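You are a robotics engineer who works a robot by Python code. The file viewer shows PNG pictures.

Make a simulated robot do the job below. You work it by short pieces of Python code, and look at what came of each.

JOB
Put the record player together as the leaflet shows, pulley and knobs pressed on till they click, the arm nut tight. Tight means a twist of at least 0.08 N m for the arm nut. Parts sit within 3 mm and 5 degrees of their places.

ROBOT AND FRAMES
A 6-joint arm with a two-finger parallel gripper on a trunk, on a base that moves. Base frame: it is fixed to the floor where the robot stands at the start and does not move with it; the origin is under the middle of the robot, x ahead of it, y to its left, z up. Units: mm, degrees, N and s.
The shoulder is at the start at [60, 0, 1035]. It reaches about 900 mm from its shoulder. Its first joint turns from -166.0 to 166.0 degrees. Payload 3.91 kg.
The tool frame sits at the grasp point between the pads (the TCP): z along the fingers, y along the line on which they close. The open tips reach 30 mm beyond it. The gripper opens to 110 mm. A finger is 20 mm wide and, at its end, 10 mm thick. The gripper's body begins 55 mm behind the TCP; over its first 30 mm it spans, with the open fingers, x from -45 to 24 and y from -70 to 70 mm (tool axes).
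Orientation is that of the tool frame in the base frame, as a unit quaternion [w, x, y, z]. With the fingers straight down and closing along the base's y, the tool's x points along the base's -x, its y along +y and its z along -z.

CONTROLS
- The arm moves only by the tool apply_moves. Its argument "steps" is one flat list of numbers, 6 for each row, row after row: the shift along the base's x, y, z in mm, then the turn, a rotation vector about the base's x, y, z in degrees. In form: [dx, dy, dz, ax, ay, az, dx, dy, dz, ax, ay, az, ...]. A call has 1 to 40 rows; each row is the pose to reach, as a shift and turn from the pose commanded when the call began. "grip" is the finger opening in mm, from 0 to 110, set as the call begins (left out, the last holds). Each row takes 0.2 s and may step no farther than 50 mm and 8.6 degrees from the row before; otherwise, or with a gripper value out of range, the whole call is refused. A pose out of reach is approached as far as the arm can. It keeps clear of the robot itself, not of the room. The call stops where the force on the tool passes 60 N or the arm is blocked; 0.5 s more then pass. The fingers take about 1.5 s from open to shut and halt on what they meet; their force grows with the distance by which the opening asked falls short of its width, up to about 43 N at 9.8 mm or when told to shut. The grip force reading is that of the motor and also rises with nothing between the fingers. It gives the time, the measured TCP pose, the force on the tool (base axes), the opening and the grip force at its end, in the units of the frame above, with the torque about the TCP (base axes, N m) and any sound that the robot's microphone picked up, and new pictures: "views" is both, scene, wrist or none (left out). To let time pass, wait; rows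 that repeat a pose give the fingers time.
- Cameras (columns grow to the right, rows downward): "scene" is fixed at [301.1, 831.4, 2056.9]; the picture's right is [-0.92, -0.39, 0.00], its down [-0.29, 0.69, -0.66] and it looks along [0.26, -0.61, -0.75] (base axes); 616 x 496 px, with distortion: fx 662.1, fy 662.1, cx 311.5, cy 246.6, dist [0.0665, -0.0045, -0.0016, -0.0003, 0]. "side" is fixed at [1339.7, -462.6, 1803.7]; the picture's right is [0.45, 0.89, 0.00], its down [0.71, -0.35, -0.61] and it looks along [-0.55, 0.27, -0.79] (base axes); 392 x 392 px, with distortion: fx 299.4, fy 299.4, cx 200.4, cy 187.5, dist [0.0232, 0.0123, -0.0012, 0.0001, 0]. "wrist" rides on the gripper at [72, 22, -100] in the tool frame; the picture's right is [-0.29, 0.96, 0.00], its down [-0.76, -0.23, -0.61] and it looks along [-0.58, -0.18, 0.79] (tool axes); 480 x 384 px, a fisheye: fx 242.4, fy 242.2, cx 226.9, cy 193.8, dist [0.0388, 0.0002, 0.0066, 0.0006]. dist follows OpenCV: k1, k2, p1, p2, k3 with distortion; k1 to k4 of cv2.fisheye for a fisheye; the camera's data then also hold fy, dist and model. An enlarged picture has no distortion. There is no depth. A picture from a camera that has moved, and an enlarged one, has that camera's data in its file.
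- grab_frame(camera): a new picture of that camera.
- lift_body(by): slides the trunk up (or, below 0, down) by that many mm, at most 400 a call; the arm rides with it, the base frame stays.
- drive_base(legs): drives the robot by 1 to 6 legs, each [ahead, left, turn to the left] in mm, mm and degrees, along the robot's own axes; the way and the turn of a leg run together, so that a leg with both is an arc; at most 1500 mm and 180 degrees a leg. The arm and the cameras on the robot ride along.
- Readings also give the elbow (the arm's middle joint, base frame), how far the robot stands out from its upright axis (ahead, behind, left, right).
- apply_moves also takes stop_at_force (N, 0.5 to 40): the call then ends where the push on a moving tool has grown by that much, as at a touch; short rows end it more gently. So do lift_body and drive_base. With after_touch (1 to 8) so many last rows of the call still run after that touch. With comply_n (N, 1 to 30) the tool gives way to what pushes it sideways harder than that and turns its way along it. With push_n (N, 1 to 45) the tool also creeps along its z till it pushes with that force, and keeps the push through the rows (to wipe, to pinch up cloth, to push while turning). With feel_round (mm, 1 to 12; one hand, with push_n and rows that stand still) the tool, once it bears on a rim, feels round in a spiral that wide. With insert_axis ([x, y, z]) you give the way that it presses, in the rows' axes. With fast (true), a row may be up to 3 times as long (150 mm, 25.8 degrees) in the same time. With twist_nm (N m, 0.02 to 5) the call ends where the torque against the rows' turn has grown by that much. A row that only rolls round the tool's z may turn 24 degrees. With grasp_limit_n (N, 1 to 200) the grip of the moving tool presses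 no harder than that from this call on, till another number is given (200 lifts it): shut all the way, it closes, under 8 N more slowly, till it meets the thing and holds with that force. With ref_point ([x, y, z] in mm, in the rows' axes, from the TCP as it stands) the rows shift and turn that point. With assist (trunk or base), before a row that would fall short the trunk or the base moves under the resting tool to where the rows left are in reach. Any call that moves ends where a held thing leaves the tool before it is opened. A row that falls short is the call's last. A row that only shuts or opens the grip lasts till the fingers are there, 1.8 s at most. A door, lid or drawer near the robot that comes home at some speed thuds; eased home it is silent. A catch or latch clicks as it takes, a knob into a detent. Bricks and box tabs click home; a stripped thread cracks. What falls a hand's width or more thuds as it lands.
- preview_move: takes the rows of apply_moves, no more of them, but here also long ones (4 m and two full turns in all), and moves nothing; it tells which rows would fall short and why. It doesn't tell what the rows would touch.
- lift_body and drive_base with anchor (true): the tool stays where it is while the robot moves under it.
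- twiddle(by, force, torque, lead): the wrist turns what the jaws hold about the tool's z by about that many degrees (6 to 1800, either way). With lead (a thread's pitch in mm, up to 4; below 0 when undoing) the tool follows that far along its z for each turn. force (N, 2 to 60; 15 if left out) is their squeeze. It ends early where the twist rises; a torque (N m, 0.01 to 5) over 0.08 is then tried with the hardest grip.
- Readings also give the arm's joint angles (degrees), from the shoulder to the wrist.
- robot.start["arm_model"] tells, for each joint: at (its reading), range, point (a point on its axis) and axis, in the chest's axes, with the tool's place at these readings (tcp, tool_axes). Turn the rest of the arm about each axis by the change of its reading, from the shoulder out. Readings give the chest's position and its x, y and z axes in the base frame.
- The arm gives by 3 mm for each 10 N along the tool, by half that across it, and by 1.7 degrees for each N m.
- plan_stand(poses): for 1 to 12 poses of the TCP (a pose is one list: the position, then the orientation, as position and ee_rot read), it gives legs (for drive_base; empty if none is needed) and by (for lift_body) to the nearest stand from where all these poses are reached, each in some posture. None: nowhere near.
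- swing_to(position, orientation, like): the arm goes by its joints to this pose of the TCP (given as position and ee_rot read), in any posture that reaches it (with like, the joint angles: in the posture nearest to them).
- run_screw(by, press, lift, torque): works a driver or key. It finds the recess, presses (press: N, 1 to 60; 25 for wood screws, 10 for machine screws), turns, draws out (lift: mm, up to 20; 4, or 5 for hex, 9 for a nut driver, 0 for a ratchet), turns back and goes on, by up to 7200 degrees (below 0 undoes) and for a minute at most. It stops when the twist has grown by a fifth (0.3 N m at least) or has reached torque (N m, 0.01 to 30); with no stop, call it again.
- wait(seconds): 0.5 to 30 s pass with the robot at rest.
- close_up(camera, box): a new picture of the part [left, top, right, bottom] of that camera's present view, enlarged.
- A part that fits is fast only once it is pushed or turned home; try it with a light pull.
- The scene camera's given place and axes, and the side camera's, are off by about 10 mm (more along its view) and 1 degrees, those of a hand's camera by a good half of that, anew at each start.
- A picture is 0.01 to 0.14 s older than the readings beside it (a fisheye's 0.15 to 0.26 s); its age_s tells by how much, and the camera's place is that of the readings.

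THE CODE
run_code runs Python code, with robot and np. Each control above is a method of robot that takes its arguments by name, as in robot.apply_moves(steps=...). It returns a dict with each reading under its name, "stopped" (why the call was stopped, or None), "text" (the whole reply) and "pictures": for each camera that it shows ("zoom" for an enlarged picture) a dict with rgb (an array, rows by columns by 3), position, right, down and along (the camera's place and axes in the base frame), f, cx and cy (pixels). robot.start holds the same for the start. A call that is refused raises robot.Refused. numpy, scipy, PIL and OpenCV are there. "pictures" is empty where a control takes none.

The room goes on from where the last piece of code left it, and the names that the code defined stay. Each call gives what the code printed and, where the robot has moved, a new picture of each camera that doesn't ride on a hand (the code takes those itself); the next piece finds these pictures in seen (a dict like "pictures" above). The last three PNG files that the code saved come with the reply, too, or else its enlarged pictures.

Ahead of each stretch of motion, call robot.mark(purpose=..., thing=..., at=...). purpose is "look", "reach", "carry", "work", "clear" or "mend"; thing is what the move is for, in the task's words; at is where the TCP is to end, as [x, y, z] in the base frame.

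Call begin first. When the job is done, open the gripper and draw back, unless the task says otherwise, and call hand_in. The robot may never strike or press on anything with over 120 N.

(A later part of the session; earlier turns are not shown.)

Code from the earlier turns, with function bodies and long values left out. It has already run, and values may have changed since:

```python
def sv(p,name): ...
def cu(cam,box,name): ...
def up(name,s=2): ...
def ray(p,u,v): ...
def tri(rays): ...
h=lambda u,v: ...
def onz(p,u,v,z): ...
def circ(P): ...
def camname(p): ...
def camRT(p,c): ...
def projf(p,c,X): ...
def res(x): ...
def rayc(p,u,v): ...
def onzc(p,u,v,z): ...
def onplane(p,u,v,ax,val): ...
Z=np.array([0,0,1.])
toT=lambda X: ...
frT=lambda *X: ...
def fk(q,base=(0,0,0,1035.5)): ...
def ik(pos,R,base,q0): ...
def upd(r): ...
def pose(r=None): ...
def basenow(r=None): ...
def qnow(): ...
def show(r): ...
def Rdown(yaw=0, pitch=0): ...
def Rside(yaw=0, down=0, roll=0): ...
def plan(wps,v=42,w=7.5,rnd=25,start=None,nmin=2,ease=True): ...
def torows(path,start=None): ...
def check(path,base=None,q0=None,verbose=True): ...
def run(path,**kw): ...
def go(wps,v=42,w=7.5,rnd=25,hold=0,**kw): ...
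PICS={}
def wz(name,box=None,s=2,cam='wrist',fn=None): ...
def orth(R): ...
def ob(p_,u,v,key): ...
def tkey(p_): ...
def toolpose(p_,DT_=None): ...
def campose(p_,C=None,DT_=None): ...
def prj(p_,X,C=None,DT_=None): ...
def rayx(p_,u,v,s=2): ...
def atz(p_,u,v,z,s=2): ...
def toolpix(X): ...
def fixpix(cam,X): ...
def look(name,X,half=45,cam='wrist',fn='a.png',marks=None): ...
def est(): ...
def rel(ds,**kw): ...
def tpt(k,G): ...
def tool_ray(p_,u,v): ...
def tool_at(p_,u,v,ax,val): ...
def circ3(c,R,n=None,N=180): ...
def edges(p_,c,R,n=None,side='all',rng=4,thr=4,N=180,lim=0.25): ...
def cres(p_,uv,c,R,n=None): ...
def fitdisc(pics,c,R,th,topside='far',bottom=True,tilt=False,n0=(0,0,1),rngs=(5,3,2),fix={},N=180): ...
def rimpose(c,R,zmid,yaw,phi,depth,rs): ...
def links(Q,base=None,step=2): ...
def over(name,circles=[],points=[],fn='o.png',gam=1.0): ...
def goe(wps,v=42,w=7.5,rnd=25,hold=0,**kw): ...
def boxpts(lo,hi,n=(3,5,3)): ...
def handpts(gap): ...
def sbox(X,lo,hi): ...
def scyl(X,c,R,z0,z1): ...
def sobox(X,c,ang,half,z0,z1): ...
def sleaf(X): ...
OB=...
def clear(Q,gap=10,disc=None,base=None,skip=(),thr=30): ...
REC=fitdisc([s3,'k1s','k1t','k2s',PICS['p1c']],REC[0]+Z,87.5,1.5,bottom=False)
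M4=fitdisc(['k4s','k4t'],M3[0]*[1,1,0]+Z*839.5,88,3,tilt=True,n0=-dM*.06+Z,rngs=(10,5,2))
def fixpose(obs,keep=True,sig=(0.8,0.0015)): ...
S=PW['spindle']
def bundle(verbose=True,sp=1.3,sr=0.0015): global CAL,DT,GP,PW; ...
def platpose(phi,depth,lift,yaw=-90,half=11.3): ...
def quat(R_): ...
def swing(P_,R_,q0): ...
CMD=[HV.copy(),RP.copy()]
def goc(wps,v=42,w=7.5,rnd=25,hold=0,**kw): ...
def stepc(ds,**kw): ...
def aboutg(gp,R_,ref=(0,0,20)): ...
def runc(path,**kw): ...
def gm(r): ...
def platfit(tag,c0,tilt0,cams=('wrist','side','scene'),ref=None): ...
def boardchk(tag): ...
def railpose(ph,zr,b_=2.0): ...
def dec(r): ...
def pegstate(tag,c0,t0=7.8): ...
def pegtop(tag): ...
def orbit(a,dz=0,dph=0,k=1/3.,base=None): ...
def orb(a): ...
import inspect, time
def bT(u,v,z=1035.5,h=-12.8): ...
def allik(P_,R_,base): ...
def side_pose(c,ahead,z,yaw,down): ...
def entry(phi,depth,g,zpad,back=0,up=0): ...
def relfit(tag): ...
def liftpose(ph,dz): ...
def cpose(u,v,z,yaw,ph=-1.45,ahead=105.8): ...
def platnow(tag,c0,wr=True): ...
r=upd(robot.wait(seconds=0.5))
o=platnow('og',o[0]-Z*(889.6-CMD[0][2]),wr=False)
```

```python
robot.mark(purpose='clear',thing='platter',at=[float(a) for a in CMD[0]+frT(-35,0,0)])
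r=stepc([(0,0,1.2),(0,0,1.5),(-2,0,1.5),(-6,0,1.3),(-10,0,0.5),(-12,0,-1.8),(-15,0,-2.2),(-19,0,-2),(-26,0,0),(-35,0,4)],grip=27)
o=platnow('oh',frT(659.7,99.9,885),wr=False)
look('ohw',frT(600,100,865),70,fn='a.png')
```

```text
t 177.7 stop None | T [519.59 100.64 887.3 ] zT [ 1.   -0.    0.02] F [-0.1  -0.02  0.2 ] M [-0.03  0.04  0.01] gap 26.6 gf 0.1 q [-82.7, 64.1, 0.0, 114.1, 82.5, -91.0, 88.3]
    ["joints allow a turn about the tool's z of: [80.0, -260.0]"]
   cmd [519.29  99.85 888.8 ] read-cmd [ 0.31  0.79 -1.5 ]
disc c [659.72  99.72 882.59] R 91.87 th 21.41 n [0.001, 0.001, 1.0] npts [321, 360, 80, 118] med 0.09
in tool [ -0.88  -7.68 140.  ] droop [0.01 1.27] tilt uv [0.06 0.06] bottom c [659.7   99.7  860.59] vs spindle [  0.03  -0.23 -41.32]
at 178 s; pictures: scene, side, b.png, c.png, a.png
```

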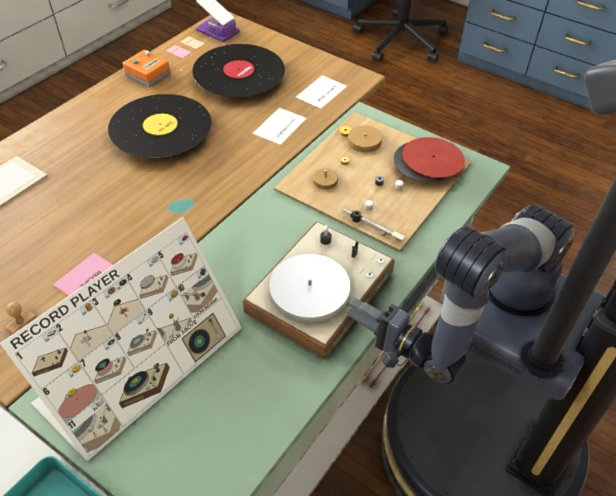

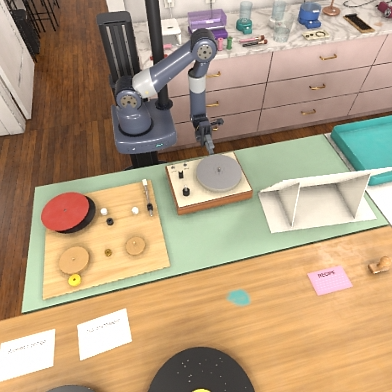

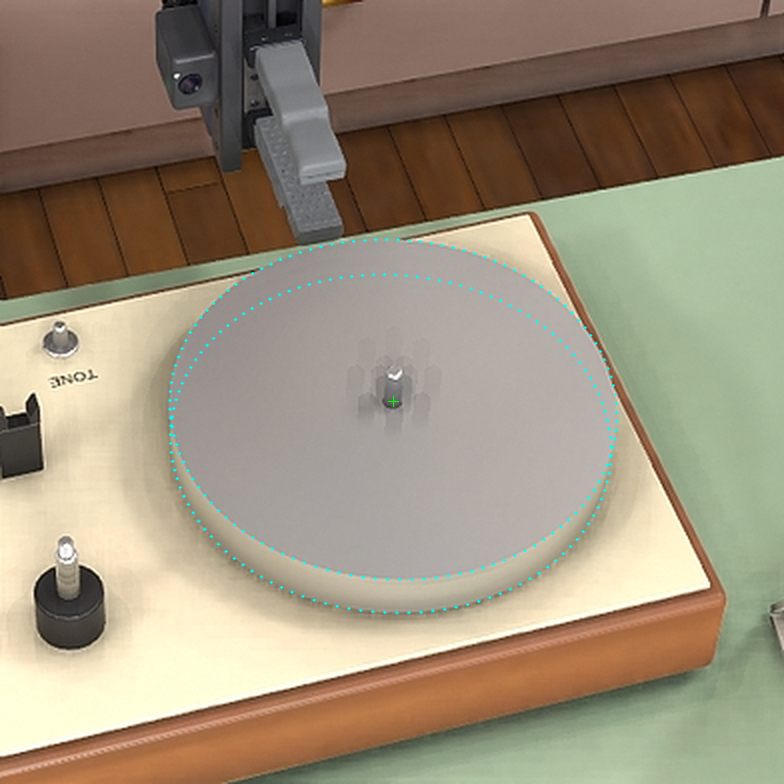

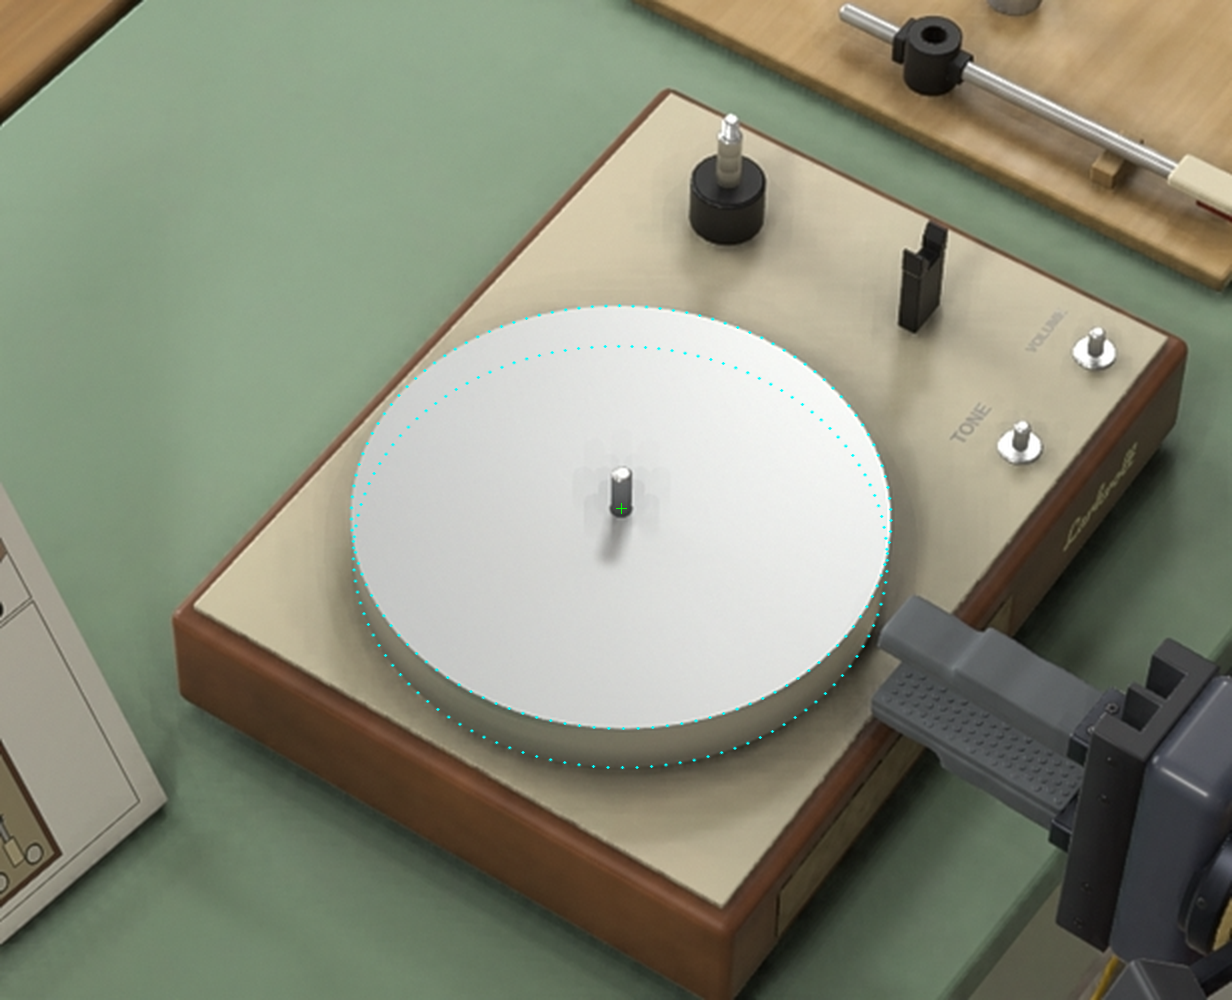

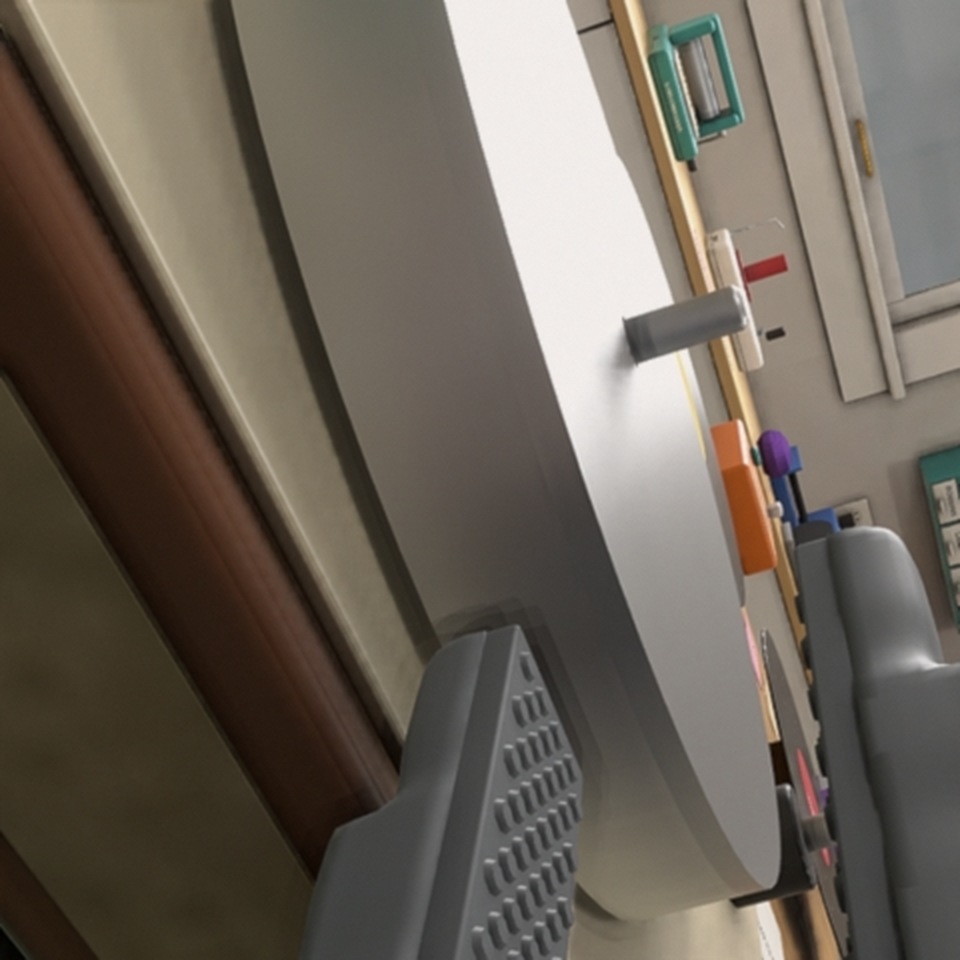

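```python
PLAT=o
print(toT(M4[0]),M4[1:],toT(REC[0]),REC[1:])
look('q1t',M4[0],42,cam='side',fn='b.png');look('q1s',M4[0],62,cam='scene',fn='c.png')
MAT=fitdisc(['q1t','q1s'],M4[0],88,3,topside='far',bottom=True,tilt=True,n0=M4[3],N=360,rngs=(8,4,2))
over('q1t',[(MAT[0],MAT[1],MAT[3]),(REC[0],REC[1],Z)],[MAT[0]],fn='b.png');over('q1s',[(MAT[0],MAT[1],MAT[3]),(REC[0],REC[1],Z)],[MAT[0]],fn='c.png')
```

```text
[ 670.53 -511.92  838.32] (np.float64(87.99355766383776), np.float64(0.9870011848497051), array([-0.02, -0.03,  1.  ])) [ 684.97 -488.82  832.62] (np.float64(87.3406280614284), np.float64(1.5), array([-0., -0.,  1.]))
disc c [ 670.41 -512.25  838.37] R 87.99 th 1.02 n [-0.014, -0.036, 0.999] npts [186, 178, 139, 117] med 0.11
at 178 s; pictures: b.png, c.png
```

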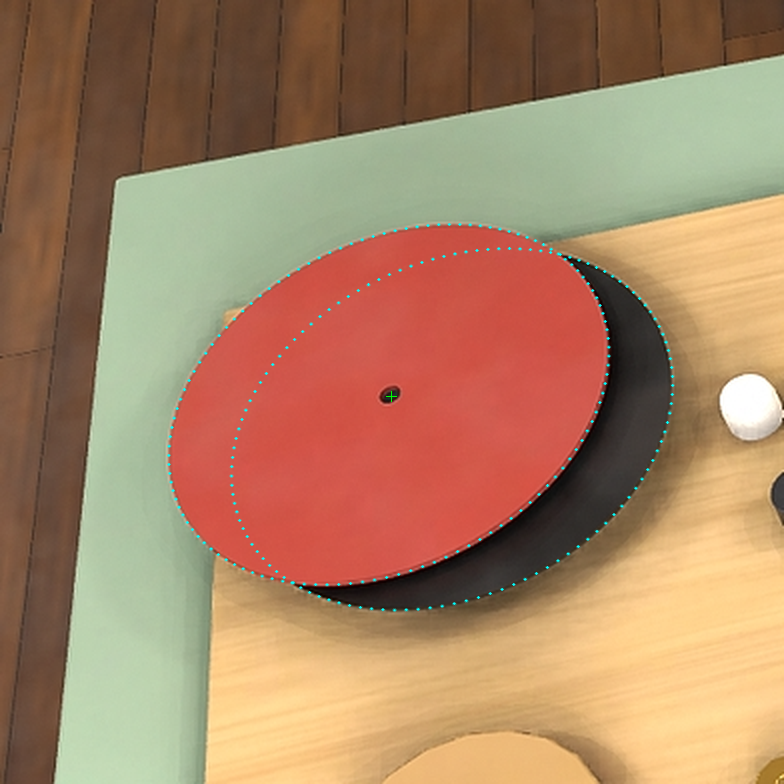

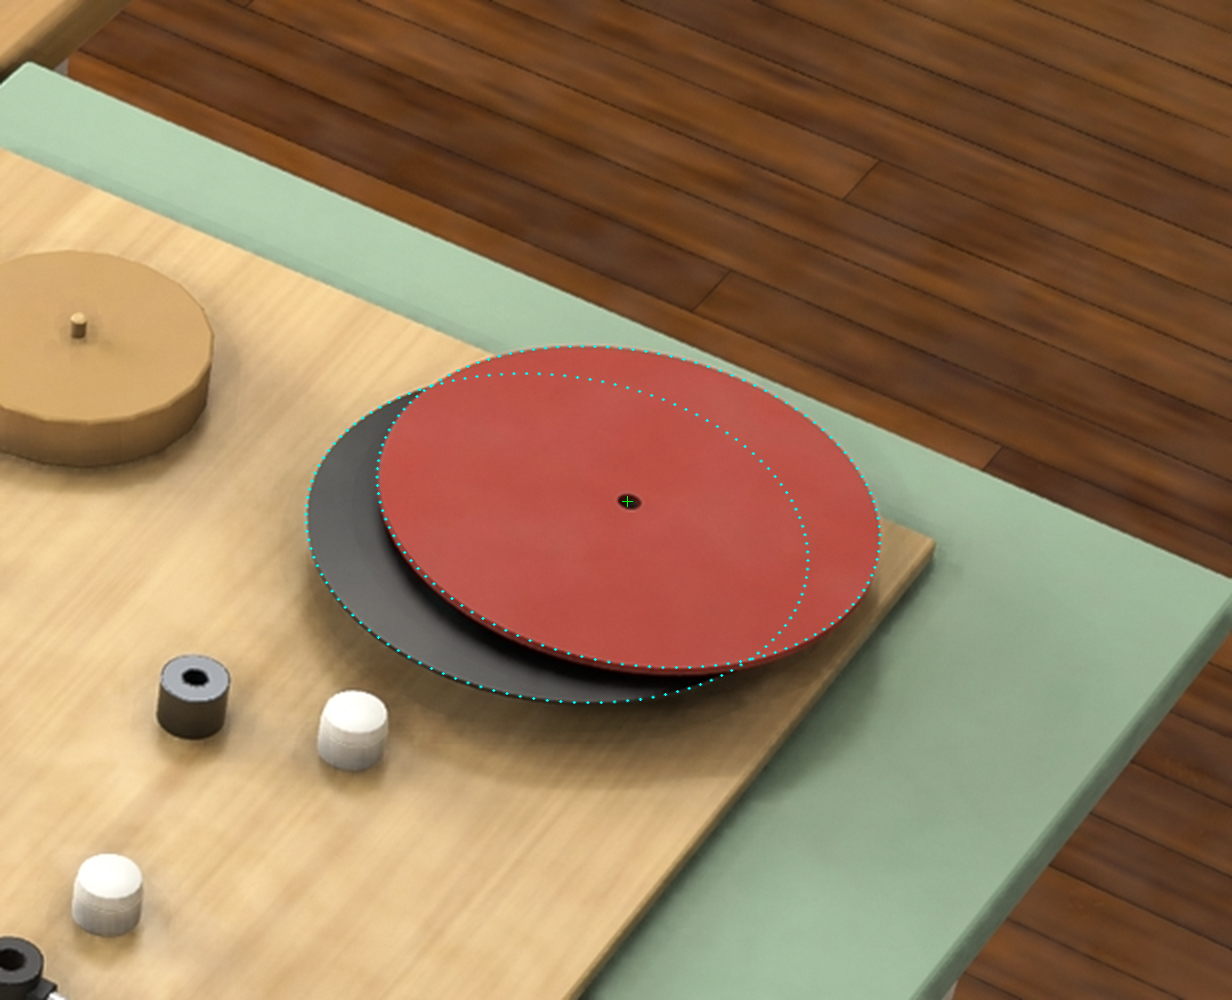

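```python
OB['platter']=lambda X:scyl(X,(659.7,99.8),92,857,882.6)
OB['plastand']=lambda X:scyl(X,(874.5,-272),42,807,849)
OB['nut']=lambda X:scyl(X,(875.4,-369.3),12,807,820)
OB['mat']=lambda X:scyl(X,(670.4,-512.3),88,832,842)
for k in ('pulley','pin','idler'): OB.pop(k,None)
SH=toT(fk(qnow(),basenow())[2][1]);print('shoulder',SH)
def dvec(yaw): return frT(np.cos(np.radians(yaw)),np.sin(np.radians(yaw)),0)
def discentry(c,R,zpad,yaw,phi,depth,g):
    R_=Rside(yaw,phi);C=c*[1,1,0]+Z*zpad-dvec(yaw)*R
    return C+R_[:,1]*g/2-R_[:,2]*(30-depth),R_
def polar(P_,R_):
    w=toT(P_-R_[:,2]*205)-SH;return np.degrees(np.arctan2(w[1],w[0])),np.hypot(w[0],w[1])
def frompolar(a,rad,z,yaw,ph):
    R_=Rside(yaw,ph);w=frT(SH[0]+rad*np.cos(np.radians(a)),SH[1]+rad*np.sin(np.radians(a)),0)
    P_=w+R_[:,2]*205;P_[2]=z;return (P_,R_)
Pm,Rm=discentry(MAT[0],88,828.8,28,6.2,15,48);print(toT(Pm),polar(Pm,Rm),polar(*CMD))
Pm0=Pm-Rm[:,2]*27
wps=[frompolar(80,292,935,0,0),frompolar(65,275,975,0,2),frompolar(40,255,995,0,5),frompolar(10,250,995,2,8),frompolar(-20,265,975,6,8),frompolar(-45,310,945,13,8),frompolar(-63,385,910,21,7),(Pm0+Z*22-Rm[:,2]*8+frT(-8,16,0),Rside(27,6.2)),(Pm0,Rm)]
path=plan(wps,v=38,w=7,rnd=30,start=tuple(CMD))
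Q,e=check(path);clear(Q,gap=48,thr=35);links(Q,None,3)
print(robot.preview_move(steps=torows(path,tuple(CMD)))['text'])
```

```text
shoulder [ 277.06 -192.52 1035.1 ]
[ 581.83 -559.35  854.28] (np.float64(-74.89577092309014), np.float64(479.05355638327313)) (np.float64(82.74191014444392), np.float64(295.00614910100956))
rows 26 ik err 0.0 qmin [ -82.   34.   77. -107.  -93.   79.] qmax [ 78.  71. 130.  82. -66. 120.] end [  78.   71.   77. -107.  -93.  120.] maxstep 11.0
clearances {('fing', 'plinth'): (8.5, 0), ('fing', 'platter'): (11.9, 1), ('rail', 'record'): (16.8, 20), ('rail', 'mat'): (16.8, 20), ('body', 'record'): (30.3, 19), ('body', 'mat'): (30.3, 19), ('fing', 'record'): (4.9, 23), ('fing', 'mat'): (4.8, 23), ('rail', 'table'): (7.5, 25), ('body', 'table'): (10.2, 25), ('fing', 'table'): (17.4, 25), ('fing', 'board'): (12.2, 25)}
[-82.  62. 115.  82. -90.  87.] tcp [523.  99. 900.] wrist [318.  99. 897.] elbow [ 319.  111. 1234.] cam [422. 171. 921.]
[-68.  46. 123.  69. -84.  80.] tcp [586.  63. 967.] wrist [381.  63. 973.] elbow [ 368.   32. 1308.] cam [487. 135. 992.]
[-46.  38. 128.  47. -76.  80.] tcp [661. -12. 991.] wrist [ 456.  -12. 1007.] elbow [ 419.  -49. 1340.] cam [ 563.   60. 1021.]
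[-19.  35. 130.  19. -68.  85.] tcp [ 711. -108.  995.] wrist [ 508. -113. 1020.] elbow [ 449. -133. 1352.] cam [ 613.  -39. 1029.]
[  8.  37. 128. -14. -68.  94.] tcp [ 727. -214.  983.] wrist [ 525. -230. 1011.] elbow [ 470. -221. 1344.] cam [ 626. -150. 1019.]
[ 34.  43. 122. -47. -72. 100.] tcp [ 710. -319.  959.] wrist [ 509. -353.  987.] elbow [ 465. -322. 1320.] cam [ 603. -264.  994.]
[ 55.  52. 110. -75. -77. 108.] tcp [ 668. -415.  927.] wrist [ 473. -474.  954.] elbow [ 430. -413. 1283.] cam [ 554. -374.  962.]
[ 70.  60.  95. -96. -85. 114.] tcp [ 605. -499.  899.] wrist [ 418. -579.  923.] elbow [ 380. -476. 1241.] cam [ 487. -471.  932.]
[  78.   69.   79. -107.  -93.  120.] tcp [ 552. -567.  866.] wrist [ 372. -661.  888.] elbow [ 342. -516. 1191.] cam [ 433. -548.  899.]
[  78.   71.   77. -107.  -93.  120.] tcp [ 558. -572.  857.] wrist [ 378. -668.  879.] elbow [ 347. -520. 1181.] cam [ 439. -554.  890.]
every row is in reach
at 178 s; pictures: scene, side
```

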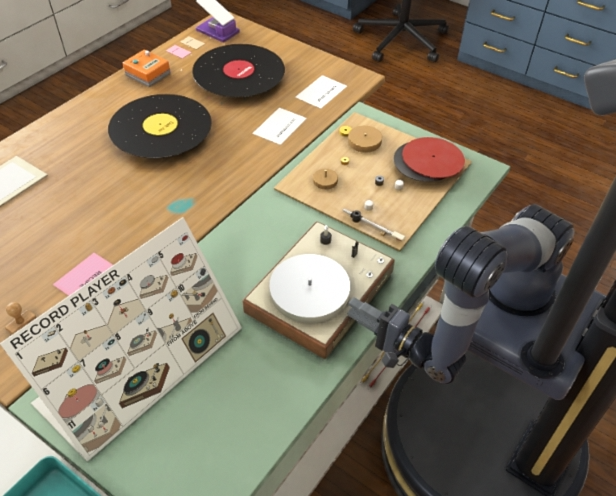

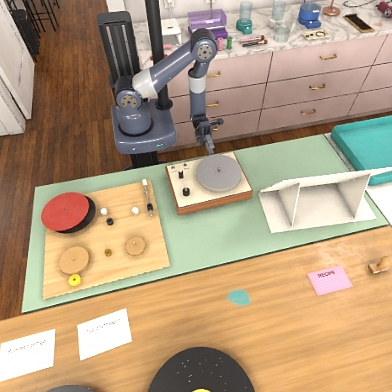

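```python
wps=[frompolar(81,293,935,0,0),frompolar(65,275,975,0,2),frompolar(40,255,995,0,5),frompolar(10,250,995,2,8),frompolar(-20,265,980,6,8),frompolar(-45,310,958,13,8),frompolar(-65,390,930,21,7),(Pm0+Z*36-Rm[:,2]*12+frT(-6,10,0),Rside(27,6.2)),(Pm0+Z*4-Rm[:,2]*2,Rm)]
path=plan(wps,v=38,w=7,rnd=24,start=tuple(CMD))
Q,e=check(path);clear(Q,gap=48,thr=25)
robot.mark(purpose='reach',thing='mat',at=[float(a) for a in Pm])
r=runc(path,grip=48)
time.sleep(.7)
look('q2',MAT[0]-dvec(28)*75,80,fn='a.png')
o=fitdisc(['q2'],MAT[0],88,3,topside='all',bottom=False,n0=MAT[3],rngs=(14,8,4,2),fix={3:.01},N=720)
P_,R_=pose();true=P_+(MAT[0]-o[0]);print('true',toT(true),'cmd',toT(CMD[0]))
over('q2',[(o[0],o[1],o[3]),(o[0]-o[3]*3,o[1],o[3])],fn='a.png')
```

```text
rows 26 ik err 0.0 qmin [ -83.   34.   77. -107.  -93.   79.] qmax [ 78.  71. 130.  82. -66. 121.] end [  78.   71.   77. -107.  -93.  121.] maxstep 12.0
clearances {('fing', 'plinth'): (9.1, 0), ('fing', 'platter'): (15.2, 1), ('fing', 'record'): (14.1, 25), ('fing', 'mat'): (13.9, 25), ('rail', 'table'): (11.7, 25), ('body', 'table'): (14.4, 25), ('fing', 'table'): (21.6, 25), ('fing', 'board'): (16.4, 25)}
t 184.0 stop None | T [ 555.75 -571.23  860.5 ] zT [ 0.88  0.47 -0.1 ] F [ 0.77 -0.24 -0.2 ] M [-0.03  0.03 -0.02] gap 47.7 gf 0.1 q [77.9, 70.6, 0.0, 77.9, -106.8, -93.3, 120.2]
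    ["joints allow a turn about the tool's z of: [50.0, -290.0]"]
   cmd [ 556.38 -572.88  861.41] read-cmd [-0.62  1.65 -0.91]
disc c [ 436.3  -553.38  891.9 ] R 0.12 th 3.00 n [-0.014, -0.036, 0.999] npts [450] med 0.00
true [ 789.87 -530.1   806.97] cmd [ 556.38 -572.88  861.41]
at 184 s; pictures: scene, side, a.png
```

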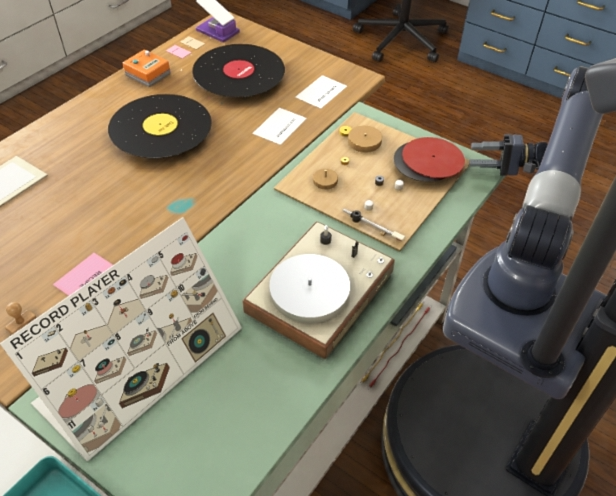

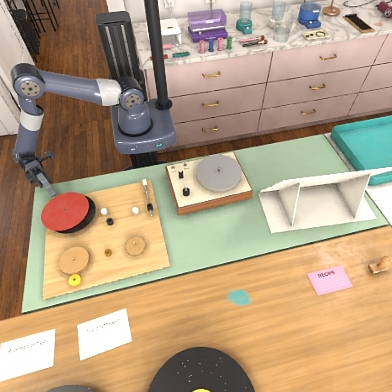

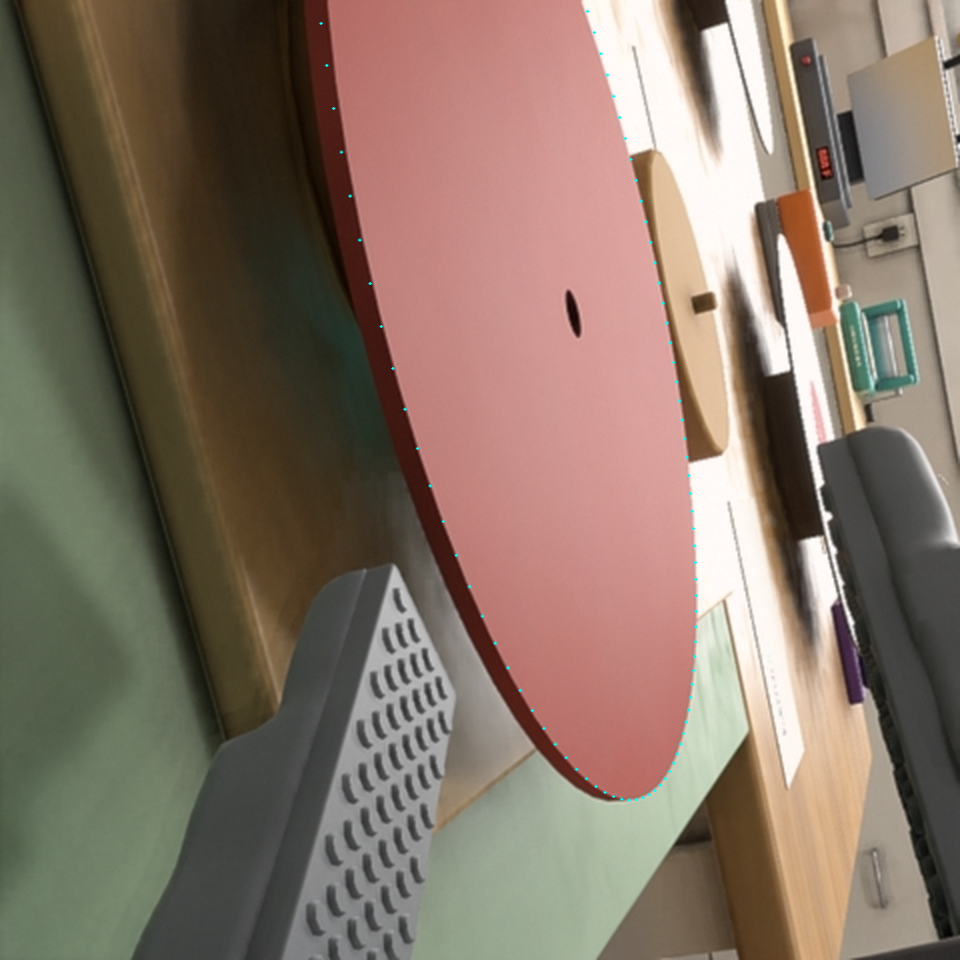

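```python
pp=prj(PICS['q2'],MAT[0])[0]*2+.5;print('hole pred',pp,'seen (573,313)')
o_,d_=rayx(PICS['q2'],573,313);e_=(MAT[0]-o_)-d_*((MAT[0]-o_)@d_);print('pose err',toT(e_))
if np.linalg.norm(e_)<3:
    r=goc([(Pm-Rm[:,2]*20-Z*0.3,Rm),(Pm,Rm)],v=7,rnd=4,stop_at_force=5)
    time.sleep(.6)
look('q3',MAT[0]-dvec(28)*75,80,fn='a.png')
over('q3',[(MAT[0],88,MAT[3]),(MAT[0]-MAT[3]*3,88,MAT[3])],[MAT[0]],fn='a.png')
```

```text
hole pred [576.9  316.04] seen (573,313)
pose err [ 0.24 -0.64  0.53]
t 185.9 stop None | T [ 581.48 -558.75  854.3 ] zT [ 0.88  0.47 -0.1 ] F [ 0.54 -0.6   0.8 ] M [ 0.04 -0.    0.04] gap 47.7 gf 0.0 q [74.5, 71.0, 0.0, 78.9, -103.9, -91.3, 119.2]
    ["joints allow a turn about the tool's z of: [50.0, -290.0]"]
   cmd [ 581.83 -559.35  854.28] read-cmd [-0.35  0.6   0.02]
at 186 s; pictures: scene, side, a.png
```

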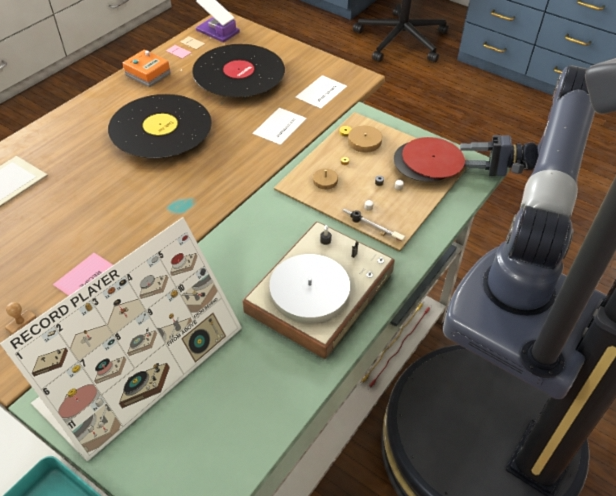

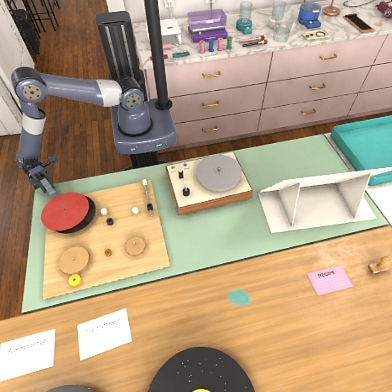

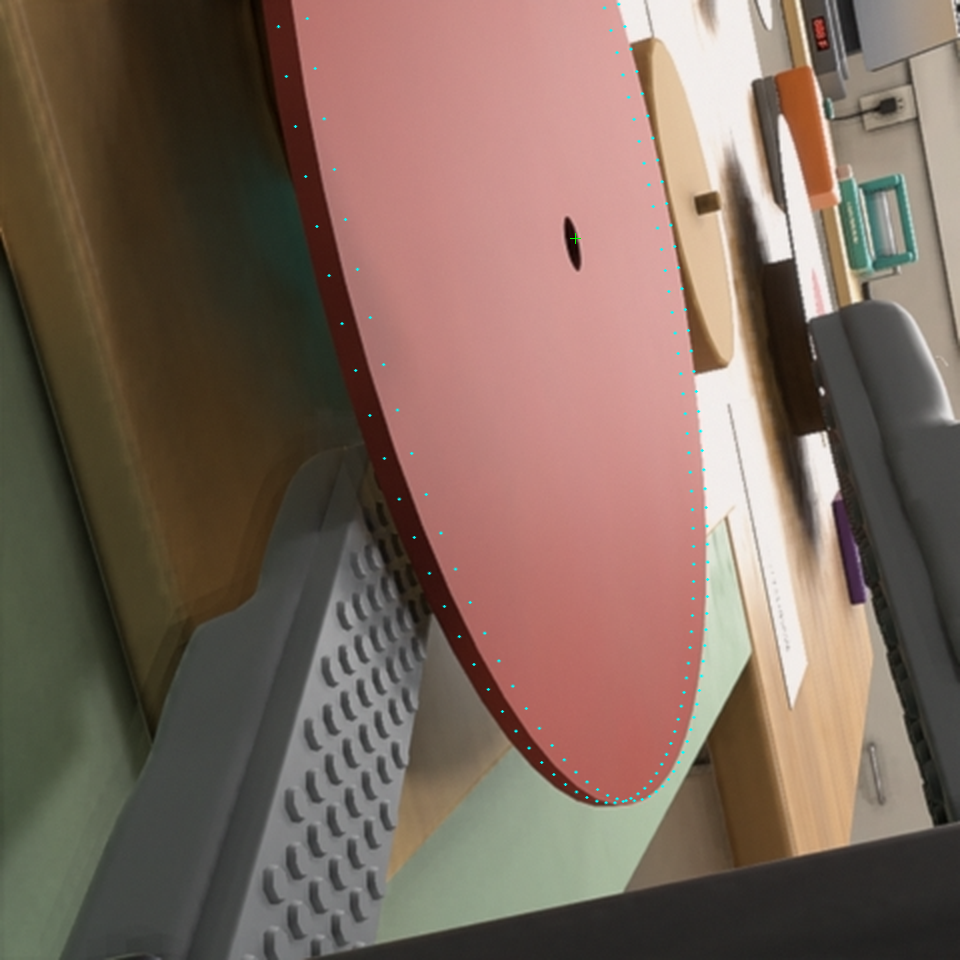

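```python
r=stepc([(0,0,0)],grip=0,grasp_limit_n=30)
def discnow(tag,c0,R,th,n0=Z,half=(40,62),rngs=(12,8,4,2)):
    time.sleep(.6)
    look(tag+'t',c0,half[0],cam='side',fn='b.png');look(tag+'s',c0,half[1],cam='scene',fn='c.png')
    o=fitdisc([tag+'t',tag+'s'],c0,R,th,topside='far',bottom=True,tilt=True,n0=n0,N=360,rngs=rngs)
    P_,R_=pose();print('in tool',R_.T@(o[0]-P_),'in cmd',CMD[1].T@(o[0]-CMD[0]),'droop',np.degrees(np.arcsin((R_.T@o[3])[[0,2]])),'tilt uv',np.degrees(toT(o[3])[:2]),'vs spindle',toT(o[0]-S))
    for n,fn in ((tag+'t','b.png'),(tag+'s','c.png')): over(n,[(o[0],o[1],o[3])],[o[0]],fn=fn)
    return o
o=discnow('q4',CMD[0]+CMD[1]@[0,1.5,103],88,1,n0=CMD[1][:,1])
look('q4',CMD[0]+CMD[1]@[0,0,40],80,fn='a.png')
```

```text
t 187.7 stop None | T [ 581.98 -559.15  853.7 ] zT [ 0.88  0.47 -0.1 ] F [-0.56 -0.23 -0.1 ] M [-0.08  0.08  0.  ] gap 2.4 gf 30.8 q [74.6, 71.0, 0.0, 78.9, -104.0, -91.3, 119.5]
    ['mean force: [-0.15, 0.11, -0.18]', "joints allow a turn about the tool's z of: [50.0, -290.0]"]
   cmd [ 581.83 -559.35  854.28] read-cmd [ 0.15  0.19 -0.58]
disc c [ 670.73 -512.21  845.16] R 87.92 th -0.07 n [0.098, 0.046, 0.994] npts [176, 160, 110, 141] med 0.08
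in tool [ -0.4    1.77 100.75] in cmd [ -0.11   1.8  101.02] droop [-0.1   0.35] tilt uv [5.63 2.63] vs spindle [  11.05 -612.14  -56.76]
at 188 s; pictures: scene, side, b.png, c.png, a.png
```

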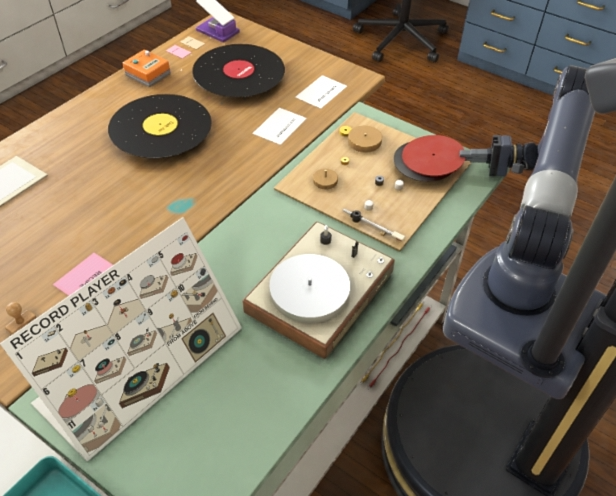

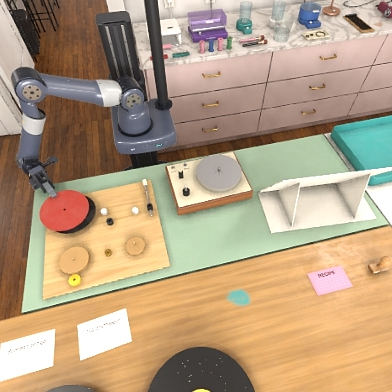

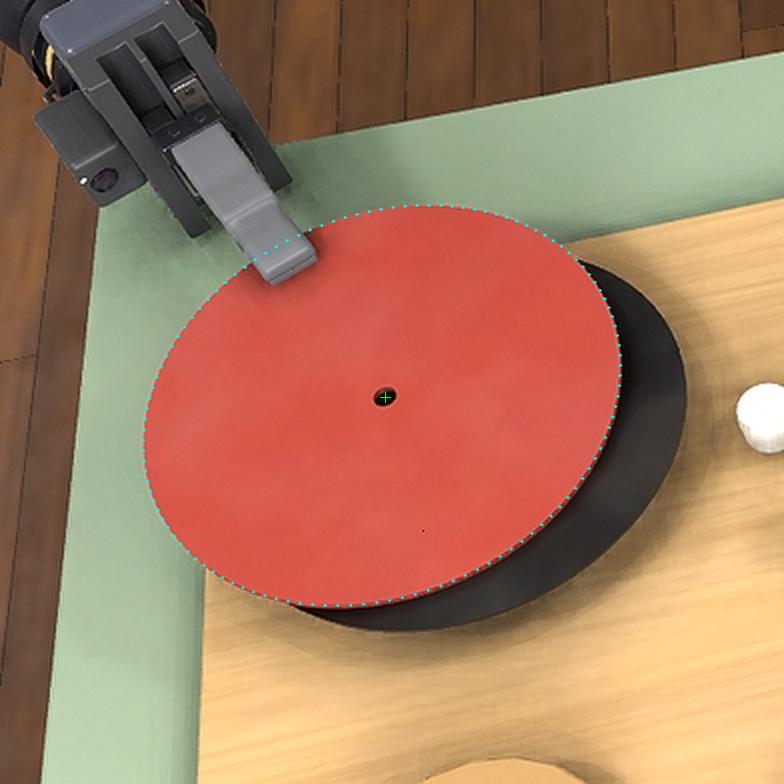

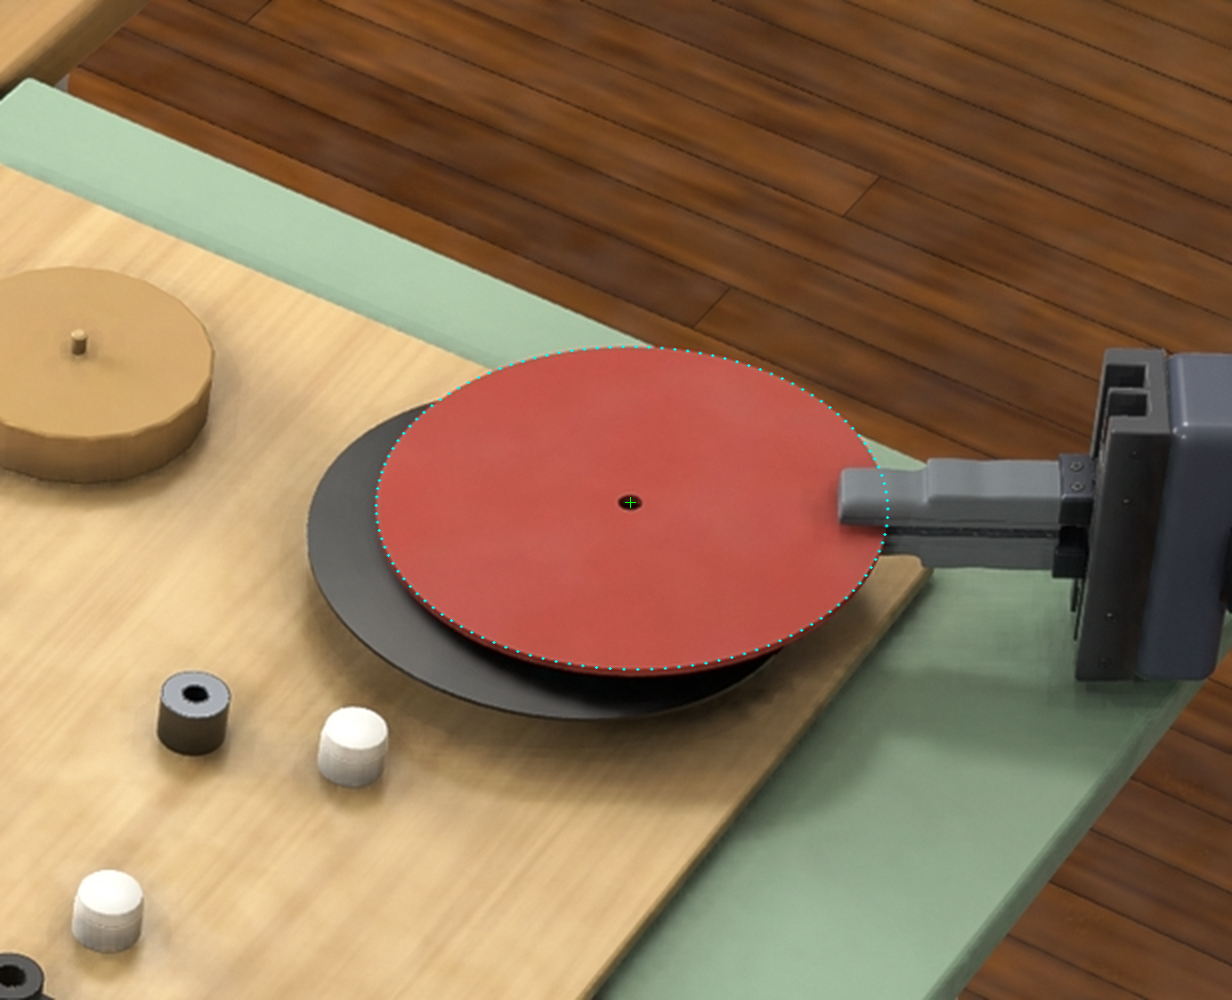

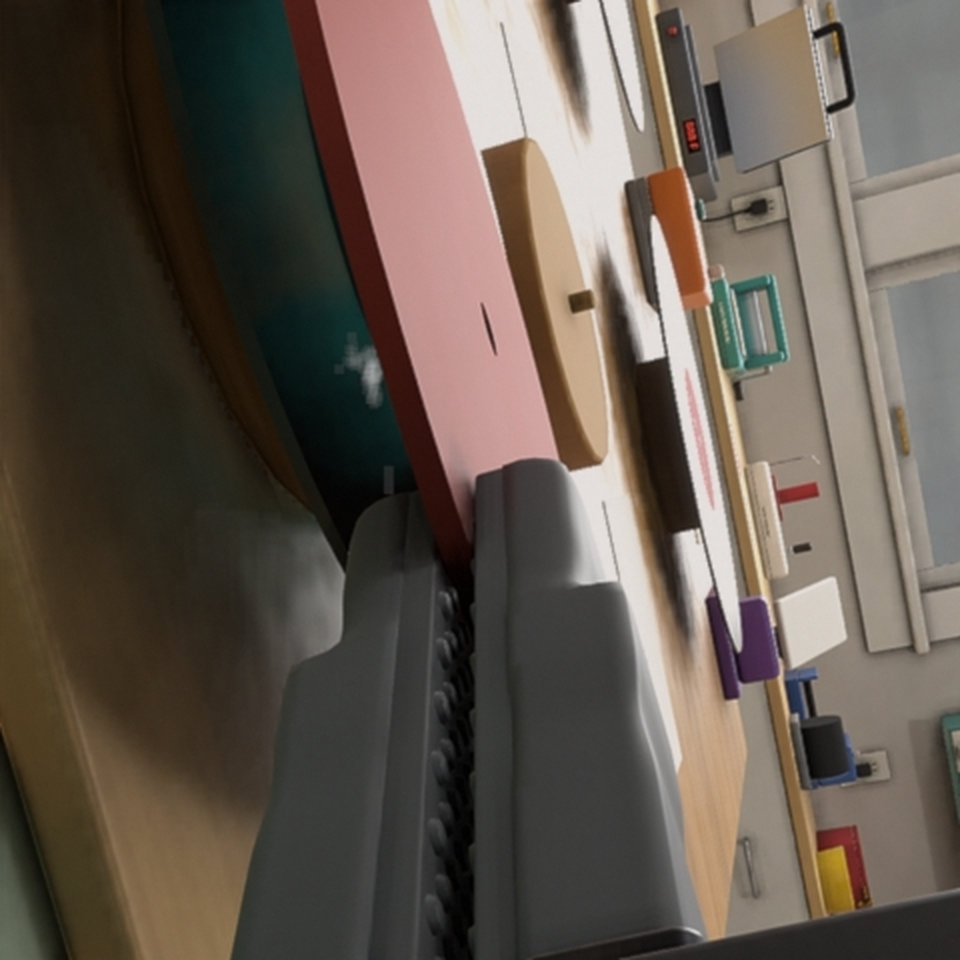

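```python
def hold_at(X,R_,ref): return (np.array(X)-R_@np.array(ref,float),R_)
refm=[-0.1,0,101.0];Rpl=Rside(0,3.3)
endp=hold_at(S+Z*7,Rpl,refm);print(toT(endp[0]),polar(*endp))
wps=[(CMD[0]+Z*35,Rside(28,4.5)),frompolar(-66,410,935,22,3.3),frompolar(-45,315,965,13,3.3),frompolar(-20,268,985,6,3.3),frompolar(10,250,995,2,3.3),frompolar(40,255,995,0,3.3),frompolar(62,275,975,0,3.3),(endp[0]+Z*22+frT(6,-8,0),Rpl),endp]
path=plan(wps,v=36,w=7,rnd=24,start=tuple(CMD))
Q,e=check(path);clear(Q,gap=3,disc=(101,88,3),thr=30,skip=('mat',))
robot.mark(purpose='carry',thing='mat',at=[float(a) for a in endp[0]-Z*17])
r=runc(path)
o=discnow('q5',S+Z*8.5,88,1,n0=CMD[1][:,1],half=(40,75))
look('q5',S,50,fn='a.png',marks=['spindle'])
```

```text
[558.84 100.03 914.73] (np.float64(75.23123644688012), np.float64(302.54847516517214))
rows 25 ik err 0.0 qmin [ -76.   38.   79. -104.  -92.   79.] qmax [ 75.  70. 129.  76. -74. 121.] end [-76.  56. 116.  76. -85.  82.] maxstep 11.0
clearances {('rail', 'table'): (15.6, 0), ('body', 'table'): (18.1, 0), ('fing', 'record'): (9.6, 0), ('held', 'record'): (4.0, 0), ('fing', 'platter'): (18.7, 24), ('held', 'spindle'): (25.1, 24), ('held', 'platter'): (19.8, 24)}
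t 193.7 stop None | T [557.84 100.81 913.5 ] zT [ 1.    0.   -0.05] F [ 0.42  0.91 -1.1 ] M [ 0.05  0.09 -0.01] gap 2.4 gf 25.9 q [-75.5, 56.2, 0.0, 116.0, 75.5, -84.9, 82.6]
    ["joints allow a turn about the tool's z of: [90.0, -250.0]"]
   cmd [558.84 100.03 914.73] read-cmd [-1.    0.77 -1.23]
disc c [660.    99.94 909.08] R 87.75 th 1.68 n [0.066, -0.007, 0.998] npts [173, 173, 137, 122] med 0.10
in tool [ -1.35   1.16 102.24] in cmd [ -0.1    0.18 101.31] droop [-0.27  0.66] tilt uv [ 3.79 -0.38] vs spindle [0.32 0.   7.16]
  pred q5 spindle [492. 519.]
at 194 s; pictures: scene, side, b.png, c.png, a.png
```

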